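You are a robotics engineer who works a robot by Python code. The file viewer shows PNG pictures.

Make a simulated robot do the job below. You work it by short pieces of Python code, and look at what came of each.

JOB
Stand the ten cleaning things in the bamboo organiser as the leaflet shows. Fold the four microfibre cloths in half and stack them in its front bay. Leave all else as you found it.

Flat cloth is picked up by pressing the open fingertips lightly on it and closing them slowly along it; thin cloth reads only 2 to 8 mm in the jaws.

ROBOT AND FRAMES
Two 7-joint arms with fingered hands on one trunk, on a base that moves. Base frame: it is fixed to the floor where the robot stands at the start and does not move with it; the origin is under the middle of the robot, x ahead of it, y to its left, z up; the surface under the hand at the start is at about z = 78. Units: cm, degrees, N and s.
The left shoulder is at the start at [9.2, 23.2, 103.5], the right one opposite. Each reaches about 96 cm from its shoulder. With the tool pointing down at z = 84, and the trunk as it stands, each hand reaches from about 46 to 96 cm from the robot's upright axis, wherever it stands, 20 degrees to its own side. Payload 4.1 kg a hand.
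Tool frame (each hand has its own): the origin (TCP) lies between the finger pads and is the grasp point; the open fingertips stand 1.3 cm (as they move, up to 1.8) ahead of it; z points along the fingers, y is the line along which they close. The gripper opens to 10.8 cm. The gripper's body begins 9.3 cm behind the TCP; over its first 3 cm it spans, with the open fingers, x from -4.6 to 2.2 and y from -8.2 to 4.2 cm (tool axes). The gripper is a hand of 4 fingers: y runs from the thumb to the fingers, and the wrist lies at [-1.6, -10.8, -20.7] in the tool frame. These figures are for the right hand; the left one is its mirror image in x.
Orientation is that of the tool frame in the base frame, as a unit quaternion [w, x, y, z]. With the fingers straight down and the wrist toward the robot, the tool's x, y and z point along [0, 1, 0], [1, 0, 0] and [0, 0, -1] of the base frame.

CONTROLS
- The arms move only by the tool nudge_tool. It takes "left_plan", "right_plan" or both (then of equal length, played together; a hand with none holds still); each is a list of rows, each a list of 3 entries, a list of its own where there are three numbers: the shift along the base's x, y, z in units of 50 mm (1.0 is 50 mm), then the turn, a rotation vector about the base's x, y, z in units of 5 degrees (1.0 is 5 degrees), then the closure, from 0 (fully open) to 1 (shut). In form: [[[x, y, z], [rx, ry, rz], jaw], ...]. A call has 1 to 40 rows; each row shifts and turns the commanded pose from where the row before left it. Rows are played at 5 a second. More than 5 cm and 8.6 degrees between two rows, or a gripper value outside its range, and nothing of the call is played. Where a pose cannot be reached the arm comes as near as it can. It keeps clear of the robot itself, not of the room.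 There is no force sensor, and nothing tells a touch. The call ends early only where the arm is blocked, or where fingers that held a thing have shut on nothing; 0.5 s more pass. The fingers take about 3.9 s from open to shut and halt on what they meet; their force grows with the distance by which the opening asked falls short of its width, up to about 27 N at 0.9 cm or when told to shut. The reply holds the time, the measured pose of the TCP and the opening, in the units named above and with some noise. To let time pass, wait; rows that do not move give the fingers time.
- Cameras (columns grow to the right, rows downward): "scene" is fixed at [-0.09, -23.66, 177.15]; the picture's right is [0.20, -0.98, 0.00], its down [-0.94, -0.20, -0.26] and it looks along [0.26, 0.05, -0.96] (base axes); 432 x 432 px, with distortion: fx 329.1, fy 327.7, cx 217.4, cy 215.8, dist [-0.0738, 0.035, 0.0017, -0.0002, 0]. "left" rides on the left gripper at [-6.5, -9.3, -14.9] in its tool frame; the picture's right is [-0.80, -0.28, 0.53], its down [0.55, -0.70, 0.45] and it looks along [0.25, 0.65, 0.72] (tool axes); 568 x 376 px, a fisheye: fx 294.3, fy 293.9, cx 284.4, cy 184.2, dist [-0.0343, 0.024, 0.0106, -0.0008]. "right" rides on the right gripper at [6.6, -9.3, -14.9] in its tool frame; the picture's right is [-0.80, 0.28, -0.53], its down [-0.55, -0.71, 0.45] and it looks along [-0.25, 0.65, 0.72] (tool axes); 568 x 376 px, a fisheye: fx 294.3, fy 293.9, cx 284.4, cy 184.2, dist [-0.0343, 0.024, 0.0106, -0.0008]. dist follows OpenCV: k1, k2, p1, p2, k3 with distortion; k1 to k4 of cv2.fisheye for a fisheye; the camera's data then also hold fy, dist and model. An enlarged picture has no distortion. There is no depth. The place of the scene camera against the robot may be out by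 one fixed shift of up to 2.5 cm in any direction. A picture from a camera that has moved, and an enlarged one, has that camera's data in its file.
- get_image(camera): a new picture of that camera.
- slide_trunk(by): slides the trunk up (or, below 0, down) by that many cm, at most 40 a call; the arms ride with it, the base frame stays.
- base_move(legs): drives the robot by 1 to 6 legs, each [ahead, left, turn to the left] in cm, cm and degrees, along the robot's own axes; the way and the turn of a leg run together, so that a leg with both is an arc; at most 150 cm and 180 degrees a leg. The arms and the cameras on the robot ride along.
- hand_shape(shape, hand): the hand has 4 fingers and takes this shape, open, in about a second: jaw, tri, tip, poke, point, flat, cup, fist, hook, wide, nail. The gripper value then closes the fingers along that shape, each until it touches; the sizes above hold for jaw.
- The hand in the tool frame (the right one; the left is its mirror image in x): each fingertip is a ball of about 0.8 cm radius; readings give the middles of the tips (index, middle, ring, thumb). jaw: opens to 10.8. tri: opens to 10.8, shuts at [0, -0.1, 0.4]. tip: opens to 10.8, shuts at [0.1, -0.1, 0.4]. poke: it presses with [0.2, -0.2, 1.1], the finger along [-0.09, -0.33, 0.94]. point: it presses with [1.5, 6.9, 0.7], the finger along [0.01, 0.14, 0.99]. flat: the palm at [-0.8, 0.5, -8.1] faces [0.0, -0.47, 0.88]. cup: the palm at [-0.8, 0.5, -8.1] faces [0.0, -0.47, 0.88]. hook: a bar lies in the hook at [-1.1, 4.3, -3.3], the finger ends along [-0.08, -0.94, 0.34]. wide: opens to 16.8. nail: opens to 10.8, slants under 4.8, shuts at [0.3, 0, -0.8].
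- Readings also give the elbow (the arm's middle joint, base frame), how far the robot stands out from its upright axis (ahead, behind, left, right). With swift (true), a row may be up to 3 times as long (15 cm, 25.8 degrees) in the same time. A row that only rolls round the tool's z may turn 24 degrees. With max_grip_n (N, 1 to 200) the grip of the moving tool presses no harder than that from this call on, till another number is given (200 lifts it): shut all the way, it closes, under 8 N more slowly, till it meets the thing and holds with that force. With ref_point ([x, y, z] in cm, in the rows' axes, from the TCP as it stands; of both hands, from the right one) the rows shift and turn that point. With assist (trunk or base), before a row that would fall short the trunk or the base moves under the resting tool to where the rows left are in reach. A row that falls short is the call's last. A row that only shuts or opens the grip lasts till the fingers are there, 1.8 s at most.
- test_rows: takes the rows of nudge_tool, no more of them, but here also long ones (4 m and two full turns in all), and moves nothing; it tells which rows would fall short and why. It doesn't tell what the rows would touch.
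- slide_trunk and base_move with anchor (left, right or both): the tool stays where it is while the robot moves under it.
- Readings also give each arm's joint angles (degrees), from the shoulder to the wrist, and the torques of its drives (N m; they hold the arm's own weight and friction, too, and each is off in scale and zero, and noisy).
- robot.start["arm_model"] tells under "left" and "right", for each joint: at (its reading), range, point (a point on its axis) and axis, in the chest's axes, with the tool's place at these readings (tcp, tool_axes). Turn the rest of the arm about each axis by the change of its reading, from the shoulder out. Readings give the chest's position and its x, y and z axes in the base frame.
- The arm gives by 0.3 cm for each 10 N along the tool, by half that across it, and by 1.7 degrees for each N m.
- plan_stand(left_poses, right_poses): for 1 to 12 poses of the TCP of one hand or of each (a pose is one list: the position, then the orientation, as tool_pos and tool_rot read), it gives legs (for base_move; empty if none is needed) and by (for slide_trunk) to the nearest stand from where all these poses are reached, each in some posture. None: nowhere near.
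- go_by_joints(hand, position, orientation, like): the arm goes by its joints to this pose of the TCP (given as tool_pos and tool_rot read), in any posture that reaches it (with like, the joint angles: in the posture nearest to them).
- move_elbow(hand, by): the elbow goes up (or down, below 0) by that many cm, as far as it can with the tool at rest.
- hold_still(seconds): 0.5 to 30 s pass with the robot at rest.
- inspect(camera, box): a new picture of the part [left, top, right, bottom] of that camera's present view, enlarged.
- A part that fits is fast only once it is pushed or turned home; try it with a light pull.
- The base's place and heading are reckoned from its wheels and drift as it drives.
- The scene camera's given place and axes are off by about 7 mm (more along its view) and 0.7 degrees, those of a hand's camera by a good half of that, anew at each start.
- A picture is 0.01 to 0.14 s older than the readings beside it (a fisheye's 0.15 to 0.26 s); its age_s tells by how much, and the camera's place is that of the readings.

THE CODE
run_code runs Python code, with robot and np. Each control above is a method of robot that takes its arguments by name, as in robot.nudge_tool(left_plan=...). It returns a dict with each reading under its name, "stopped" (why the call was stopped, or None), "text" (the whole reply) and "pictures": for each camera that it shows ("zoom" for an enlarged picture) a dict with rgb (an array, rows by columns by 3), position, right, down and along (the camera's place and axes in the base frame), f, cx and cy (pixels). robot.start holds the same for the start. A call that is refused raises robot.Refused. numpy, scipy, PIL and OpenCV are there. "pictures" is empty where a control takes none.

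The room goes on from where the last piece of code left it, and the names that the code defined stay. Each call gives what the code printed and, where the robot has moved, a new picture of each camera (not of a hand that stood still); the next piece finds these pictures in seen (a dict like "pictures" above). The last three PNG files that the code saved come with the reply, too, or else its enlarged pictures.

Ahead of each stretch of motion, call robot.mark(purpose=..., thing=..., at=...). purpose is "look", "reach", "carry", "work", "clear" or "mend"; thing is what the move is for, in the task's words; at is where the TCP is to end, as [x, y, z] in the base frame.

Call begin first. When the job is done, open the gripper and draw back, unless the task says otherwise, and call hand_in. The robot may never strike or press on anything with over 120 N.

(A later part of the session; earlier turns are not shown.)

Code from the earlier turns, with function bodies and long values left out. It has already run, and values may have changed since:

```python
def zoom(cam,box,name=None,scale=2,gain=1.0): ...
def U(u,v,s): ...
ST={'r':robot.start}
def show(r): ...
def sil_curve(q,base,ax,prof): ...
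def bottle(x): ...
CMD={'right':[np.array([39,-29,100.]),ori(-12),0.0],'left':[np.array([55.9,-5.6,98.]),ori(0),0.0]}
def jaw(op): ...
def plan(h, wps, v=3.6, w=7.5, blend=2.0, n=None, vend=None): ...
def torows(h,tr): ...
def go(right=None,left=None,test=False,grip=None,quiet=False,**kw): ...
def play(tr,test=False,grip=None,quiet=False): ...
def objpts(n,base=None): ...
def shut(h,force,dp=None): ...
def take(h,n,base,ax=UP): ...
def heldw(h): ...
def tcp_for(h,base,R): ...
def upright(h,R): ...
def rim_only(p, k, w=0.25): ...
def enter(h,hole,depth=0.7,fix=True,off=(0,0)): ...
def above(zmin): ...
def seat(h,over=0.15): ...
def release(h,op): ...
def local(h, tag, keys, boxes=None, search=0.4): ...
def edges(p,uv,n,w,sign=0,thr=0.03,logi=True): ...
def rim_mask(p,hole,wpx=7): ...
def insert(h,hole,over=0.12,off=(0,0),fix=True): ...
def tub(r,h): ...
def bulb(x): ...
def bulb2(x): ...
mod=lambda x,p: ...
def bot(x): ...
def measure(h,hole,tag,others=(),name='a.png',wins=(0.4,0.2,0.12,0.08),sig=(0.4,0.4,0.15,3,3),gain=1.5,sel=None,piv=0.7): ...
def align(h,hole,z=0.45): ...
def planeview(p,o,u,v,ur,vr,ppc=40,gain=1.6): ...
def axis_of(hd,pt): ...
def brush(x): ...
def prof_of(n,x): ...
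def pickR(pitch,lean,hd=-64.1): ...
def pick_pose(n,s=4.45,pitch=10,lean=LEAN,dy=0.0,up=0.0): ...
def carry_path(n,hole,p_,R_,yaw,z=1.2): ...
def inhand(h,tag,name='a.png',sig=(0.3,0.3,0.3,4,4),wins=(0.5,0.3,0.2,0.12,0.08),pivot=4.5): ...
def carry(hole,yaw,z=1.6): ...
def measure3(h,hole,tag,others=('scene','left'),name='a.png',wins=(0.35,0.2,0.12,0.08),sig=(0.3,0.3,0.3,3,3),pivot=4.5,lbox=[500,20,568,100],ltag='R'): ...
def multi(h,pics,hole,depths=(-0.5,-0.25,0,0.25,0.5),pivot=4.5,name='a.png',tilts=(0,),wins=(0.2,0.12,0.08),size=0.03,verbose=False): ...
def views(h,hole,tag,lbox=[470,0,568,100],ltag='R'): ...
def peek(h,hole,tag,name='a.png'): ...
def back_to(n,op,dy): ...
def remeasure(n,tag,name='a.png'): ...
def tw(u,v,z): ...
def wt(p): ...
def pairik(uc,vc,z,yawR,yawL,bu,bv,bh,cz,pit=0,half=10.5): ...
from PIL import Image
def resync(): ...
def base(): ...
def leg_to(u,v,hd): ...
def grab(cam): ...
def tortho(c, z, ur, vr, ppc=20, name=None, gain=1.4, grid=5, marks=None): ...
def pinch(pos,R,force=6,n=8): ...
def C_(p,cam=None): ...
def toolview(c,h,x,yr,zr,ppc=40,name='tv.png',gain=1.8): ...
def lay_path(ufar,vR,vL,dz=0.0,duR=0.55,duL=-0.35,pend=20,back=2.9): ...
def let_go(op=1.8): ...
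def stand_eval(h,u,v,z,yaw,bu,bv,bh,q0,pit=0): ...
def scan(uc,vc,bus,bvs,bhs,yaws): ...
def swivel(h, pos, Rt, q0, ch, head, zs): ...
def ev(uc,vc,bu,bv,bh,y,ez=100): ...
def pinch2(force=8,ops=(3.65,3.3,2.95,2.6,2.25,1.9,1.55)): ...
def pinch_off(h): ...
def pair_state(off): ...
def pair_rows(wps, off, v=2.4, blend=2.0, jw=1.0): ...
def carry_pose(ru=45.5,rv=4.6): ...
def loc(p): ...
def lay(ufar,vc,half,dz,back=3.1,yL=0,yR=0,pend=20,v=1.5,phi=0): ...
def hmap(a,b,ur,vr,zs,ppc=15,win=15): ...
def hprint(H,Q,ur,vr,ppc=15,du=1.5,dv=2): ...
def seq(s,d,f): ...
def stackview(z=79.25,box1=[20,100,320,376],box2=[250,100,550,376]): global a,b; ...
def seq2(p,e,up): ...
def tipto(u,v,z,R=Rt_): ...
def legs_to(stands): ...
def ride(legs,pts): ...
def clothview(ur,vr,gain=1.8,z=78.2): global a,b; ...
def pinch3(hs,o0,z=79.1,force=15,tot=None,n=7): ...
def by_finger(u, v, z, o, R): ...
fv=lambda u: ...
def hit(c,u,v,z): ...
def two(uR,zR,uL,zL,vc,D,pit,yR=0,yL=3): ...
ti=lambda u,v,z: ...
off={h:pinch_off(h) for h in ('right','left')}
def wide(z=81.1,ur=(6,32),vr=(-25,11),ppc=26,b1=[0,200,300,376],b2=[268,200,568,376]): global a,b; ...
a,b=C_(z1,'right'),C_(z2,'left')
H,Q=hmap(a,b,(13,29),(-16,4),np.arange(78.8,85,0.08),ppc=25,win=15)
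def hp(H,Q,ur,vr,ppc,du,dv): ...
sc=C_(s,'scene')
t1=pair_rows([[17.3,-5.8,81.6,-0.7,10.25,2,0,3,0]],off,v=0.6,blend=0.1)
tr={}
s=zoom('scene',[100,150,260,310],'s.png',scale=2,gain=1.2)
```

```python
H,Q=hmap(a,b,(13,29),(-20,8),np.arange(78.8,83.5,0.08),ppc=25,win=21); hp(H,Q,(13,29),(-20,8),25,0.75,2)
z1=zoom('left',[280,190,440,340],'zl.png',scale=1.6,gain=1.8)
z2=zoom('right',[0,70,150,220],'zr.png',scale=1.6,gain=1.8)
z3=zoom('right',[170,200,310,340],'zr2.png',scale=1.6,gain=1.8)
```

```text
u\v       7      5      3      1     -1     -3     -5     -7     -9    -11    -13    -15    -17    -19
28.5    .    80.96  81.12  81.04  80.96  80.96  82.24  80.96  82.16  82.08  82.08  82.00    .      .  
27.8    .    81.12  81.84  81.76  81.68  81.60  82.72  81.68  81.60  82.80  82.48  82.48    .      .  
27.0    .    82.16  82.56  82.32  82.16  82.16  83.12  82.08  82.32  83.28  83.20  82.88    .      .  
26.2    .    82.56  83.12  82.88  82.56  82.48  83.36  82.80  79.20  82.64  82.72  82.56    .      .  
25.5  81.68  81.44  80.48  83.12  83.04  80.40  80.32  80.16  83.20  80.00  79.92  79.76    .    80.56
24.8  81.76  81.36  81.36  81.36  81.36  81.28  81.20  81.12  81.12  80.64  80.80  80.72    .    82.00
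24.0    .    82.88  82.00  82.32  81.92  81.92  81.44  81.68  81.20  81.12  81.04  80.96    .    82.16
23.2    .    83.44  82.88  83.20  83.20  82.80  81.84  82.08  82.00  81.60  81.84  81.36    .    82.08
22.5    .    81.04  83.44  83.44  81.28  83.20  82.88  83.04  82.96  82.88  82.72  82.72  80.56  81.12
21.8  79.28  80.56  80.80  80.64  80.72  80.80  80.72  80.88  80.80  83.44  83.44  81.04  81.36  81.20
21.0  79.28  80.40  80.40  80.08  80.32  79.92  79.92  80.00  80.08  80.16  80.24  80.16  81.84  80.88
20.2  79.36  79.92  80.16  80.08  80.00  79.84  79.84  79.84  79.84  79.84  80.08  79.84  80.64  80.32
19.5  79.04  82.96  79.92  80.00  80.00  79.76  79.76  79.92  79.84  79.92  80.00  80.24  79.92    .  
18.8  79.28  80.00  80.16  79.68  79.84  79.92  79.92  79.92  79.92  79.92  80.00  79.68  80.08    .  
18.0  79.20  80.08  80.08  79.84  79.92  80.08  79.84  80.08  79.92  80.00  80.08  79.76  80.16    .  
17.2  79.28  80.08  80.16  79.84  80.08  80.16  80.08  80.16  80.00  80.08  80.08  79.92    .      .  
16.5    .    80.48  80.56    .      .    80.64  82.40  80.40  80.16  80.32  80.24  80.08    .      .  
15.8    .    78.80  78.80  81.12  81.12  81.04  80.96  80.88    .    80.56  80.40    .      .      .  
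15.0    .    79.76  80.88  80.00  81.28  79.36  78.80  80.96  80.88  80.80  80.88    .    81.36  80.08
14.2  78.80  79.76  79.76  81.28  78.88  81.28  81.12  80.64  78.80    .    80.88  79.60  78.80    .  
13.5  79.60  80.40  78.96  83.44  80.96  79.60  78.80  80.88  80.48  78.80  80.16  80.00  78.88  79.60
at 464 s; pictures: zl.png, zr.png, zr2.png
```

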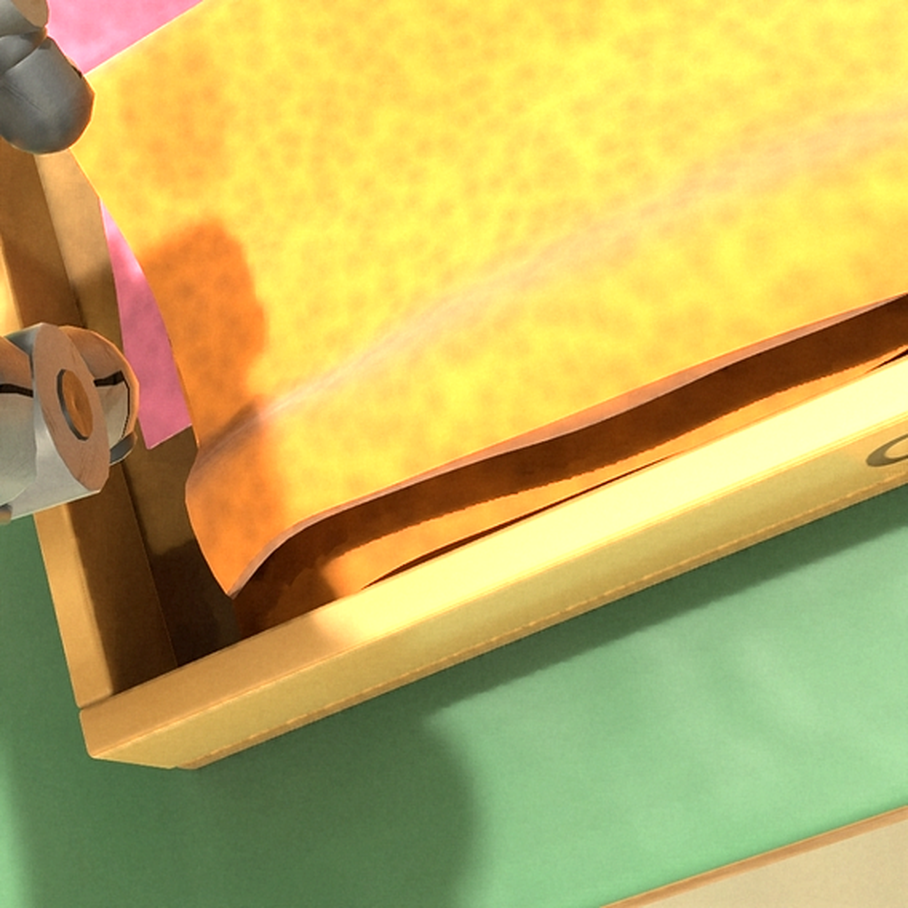

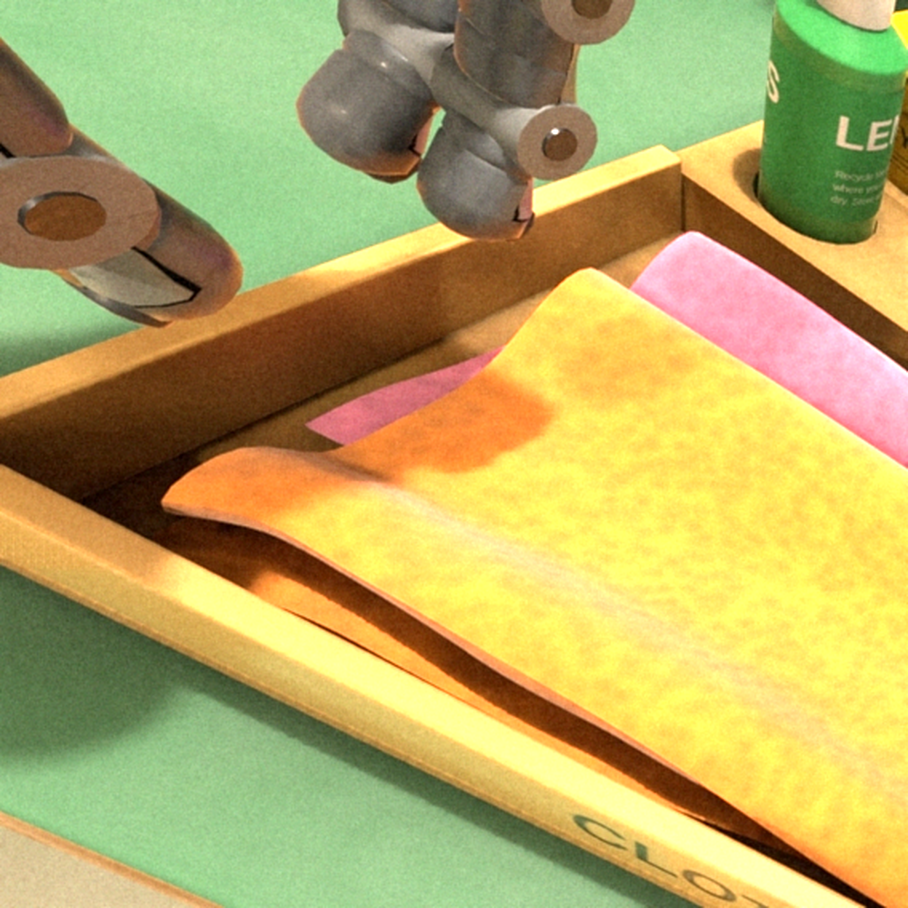

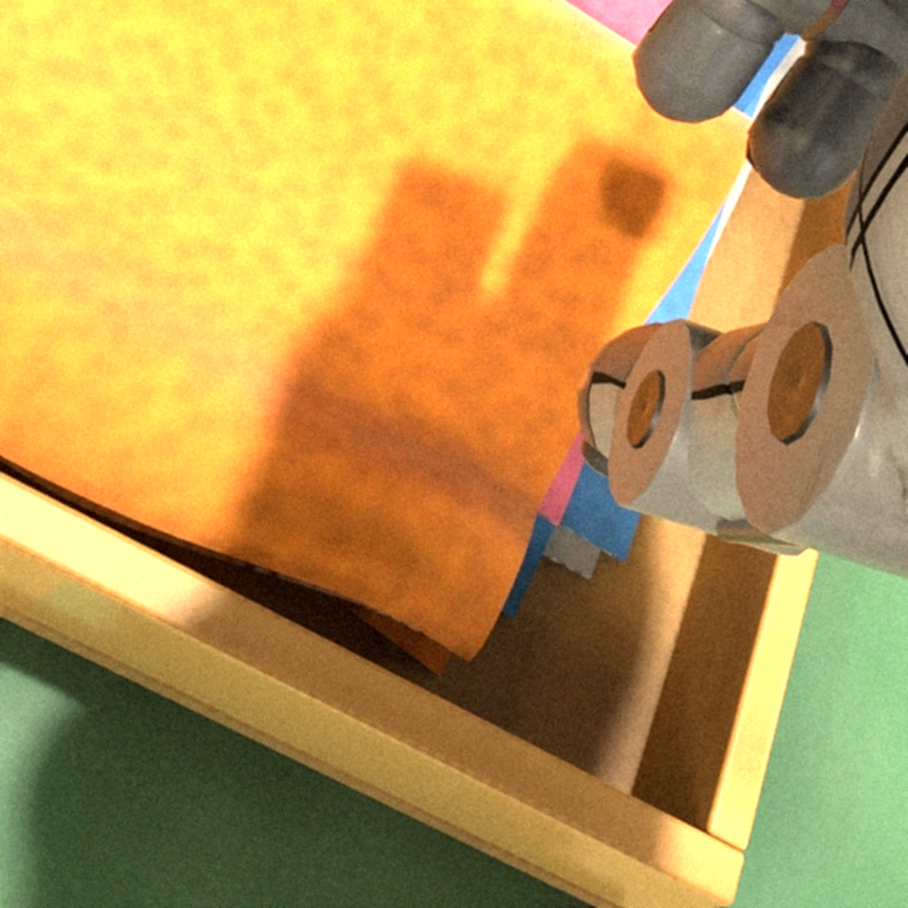

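```python
Rr,Rl=CMD['right'][1],CMD['left'][1]
WR=[(tw(14,-18.5,94),Rr,0.4),(tw(6,-25,99),Rr,0.0)]
WL=[(tw(14,7,94),Rl,0.4),(tw(6,14,99),Rl,0.0)]
go(right=WR,left=WL,test=True,v=1.6)
robot.mark(purpose='clear',thing='bamboo organiser',at=list(map(float,WR[-1][0])))
go(right=WR,left=WL,v=1.6)
show(robot.hold_still(seconds=1.5))
s=zoom('scene',[100,130,290,320],'s.png',scale=2,gain=1.2)
p0=robot.start['pictures']['scene']['rgb']; p1=robot.get_image(camera='scene')['pictures']['scene']['rgb']
Image.fromarray(np.hstack([p0,p1])).resize((1728,864),Image.LANCZOS).save('cmp.png')
```

```text
17 rows: every row is in reach
left fingertips at the last pose, as now bent (base frame): [[9.9, 11.7, 98.6], [10.2, 13.6, 98.6], [7.3, 15.7, 104.9], [5.9, 13.3, 98.6]]
right fingertips at the last pose, as now bent (base frame): [[4.6, -25.0, 98.7], [4.3, -26.9, 98.7], [1.0, -28.1, 104.9], [0.2, -25.3, 98.7]]
t 467.4 right at [  2.4  -25.58  99.03] err [0.07 0.02 0.03] rot err [-0.1 -0.  -0. ] open 9.99 q [ 148   77 -103  127  -76   75 -104] elb [-22.9, -55.6, 122.9]
t 467.4 left at [ 7.96 12.95 98.99] err [ 0.   -0.04 -0.01] rot err [ 0.1 -0.3  0. ] open 10.19 q [ 110   94  -60  128  -80   92 -116] elb [-8.4, 47.5, 111.1]
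t 469.0 stopped None base [-35.93, -5.32, -8.8] chest [-35.63, -5.44, 92.39]
left [7.96, 12.95, 98.99] [0.014, 0.743, 0.669, 0.014] open 10.58 tri q [109.7, 94.1, -60.3, 128.1, -80.4, 91.6, -116.0] elbow [-8.4, 47.5, 111.1]
right [2.41, -25.58, 99.03] [0.014, 0.76, 0.649, 0.011] open 10.4 tri q [147.9, 77.1, -103.2, 126.9, -76.4, 74.7, -103.9] elbow [-22.9, -55.5, 122.9]
at 469 s; pictures: scene, right, left, s.png, cmp.png
```

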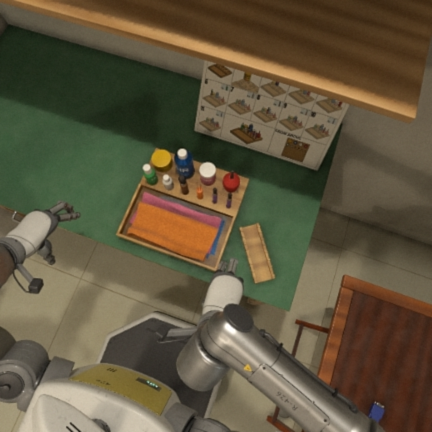

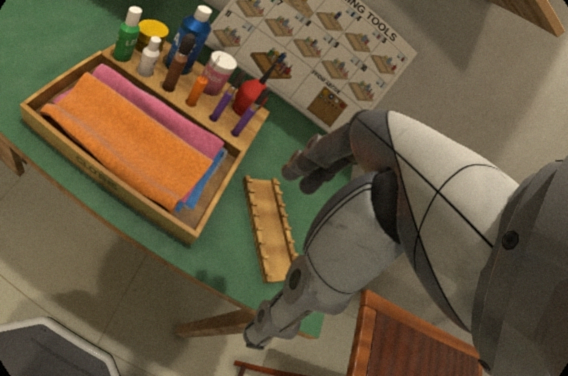

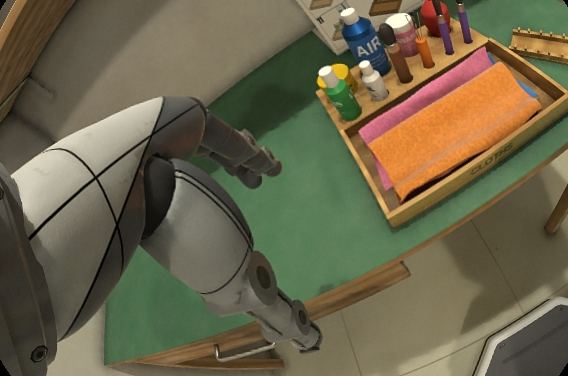

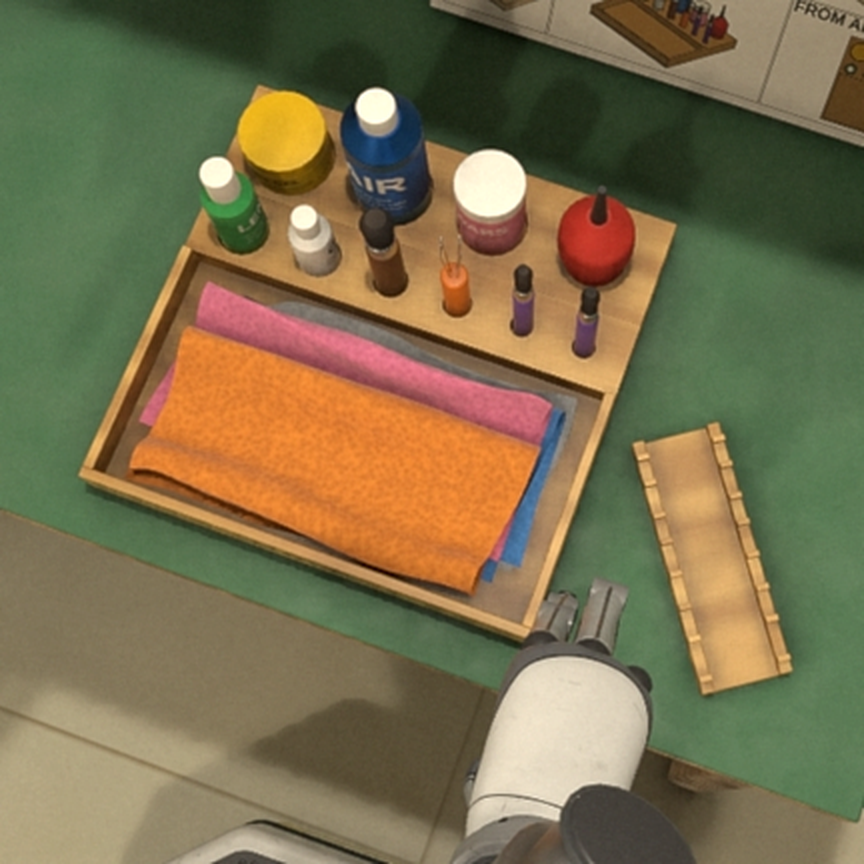

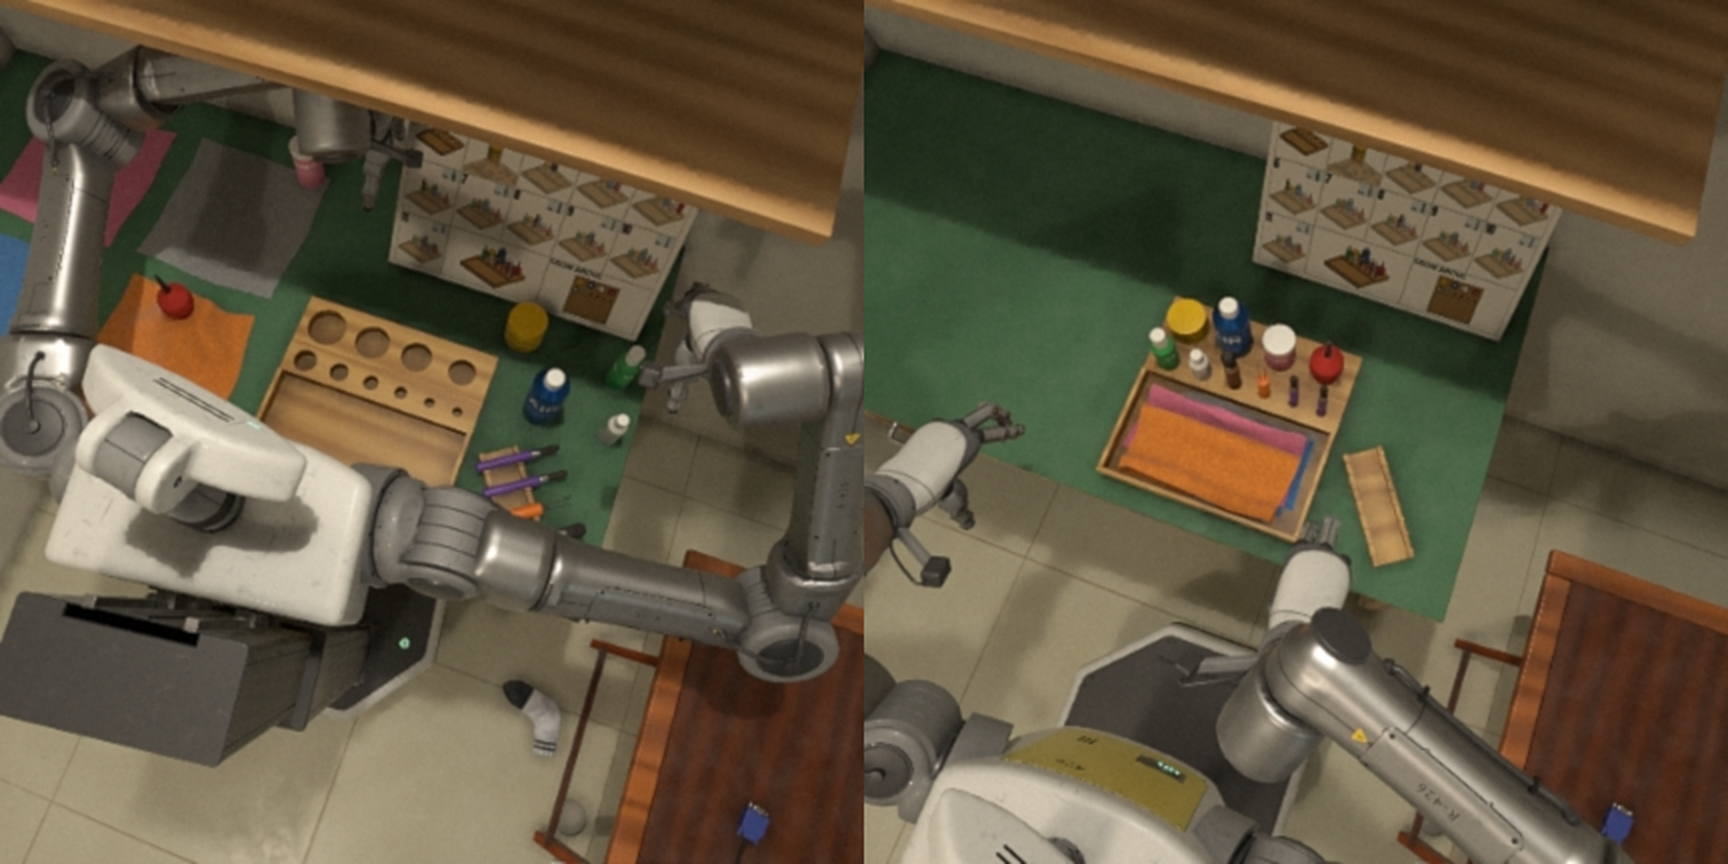

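```python
z=zoom('right',[205,0,420,140],'leaf.png',scale=2,gain=1.7)
z=zoom('scene',[222,112,322,172],'leaf2.png',scale=2.2,gain=1.9)
z=zoom('right',[10,0,280,250],'org.png',scale=1.8,gain=1.3)
```

```text
at 469 s; pictures: leaf.png, leaf2.png, org.png
```

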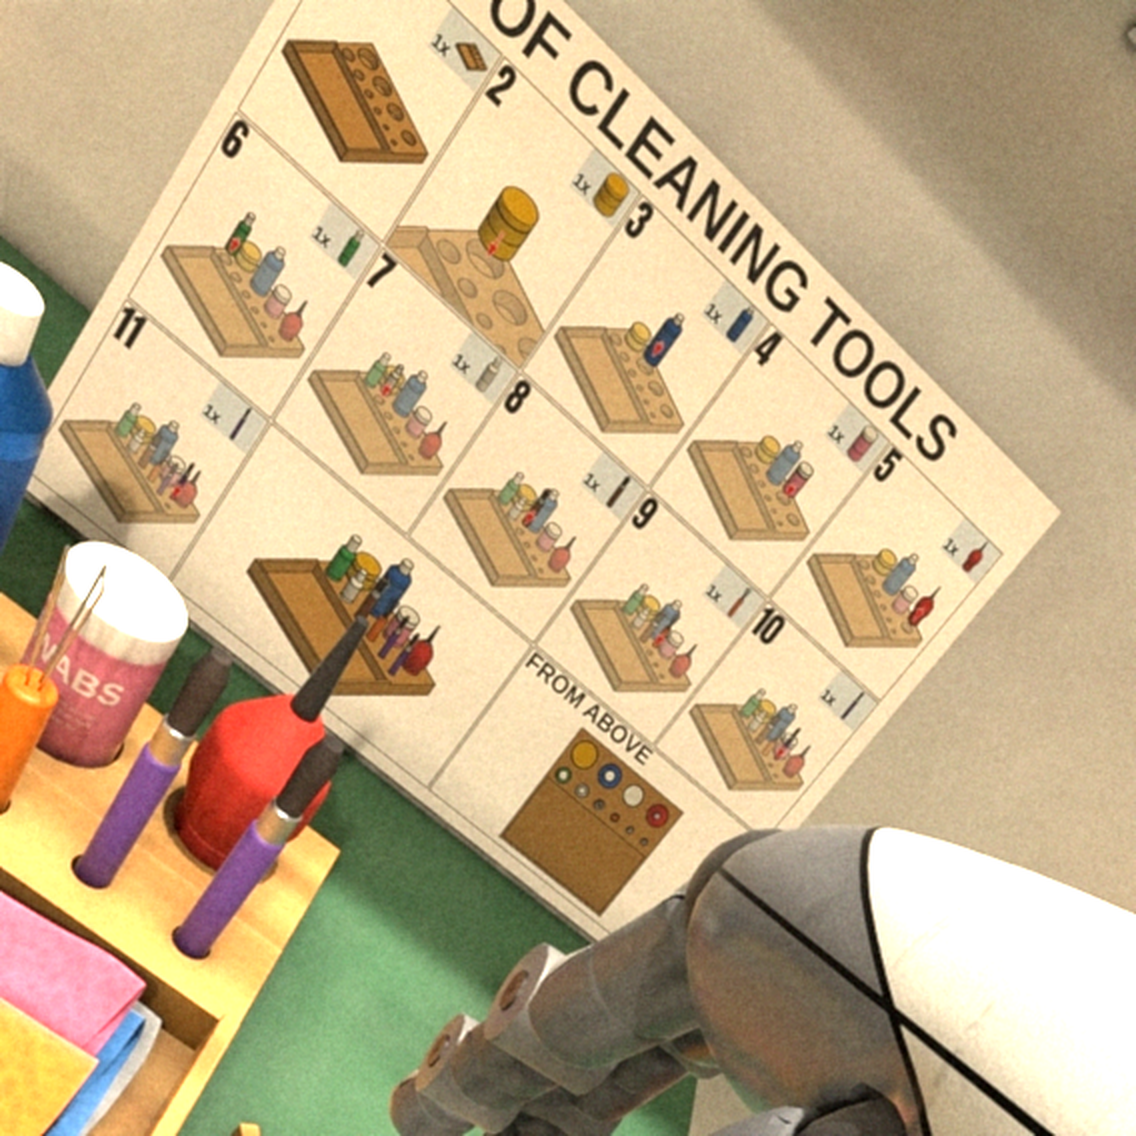

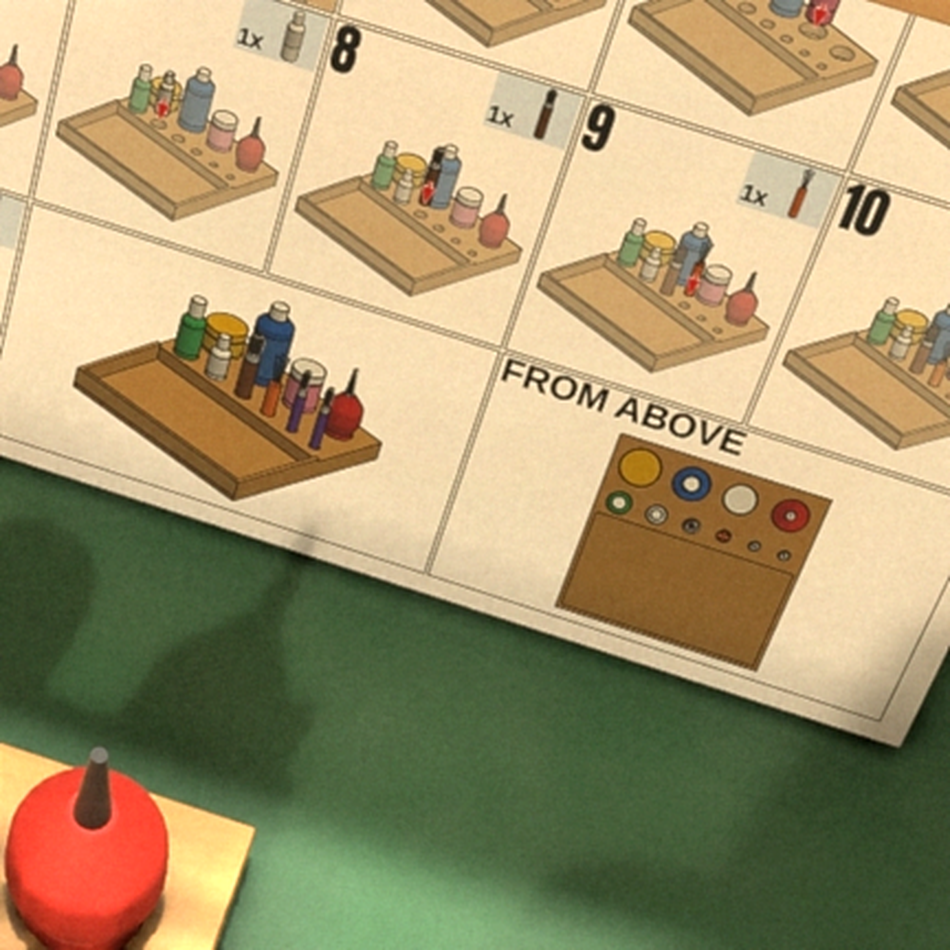

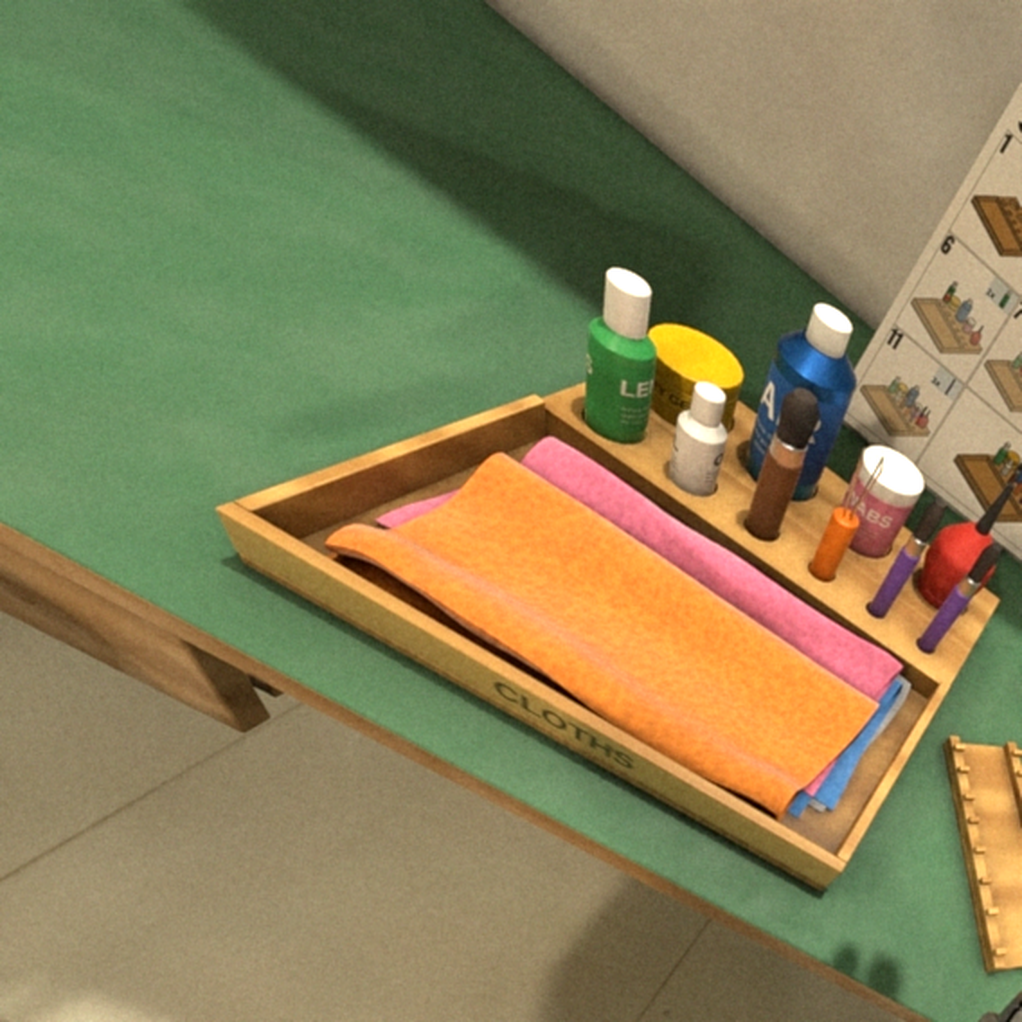

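Request:
hand_in()

```text
Handed in.
```

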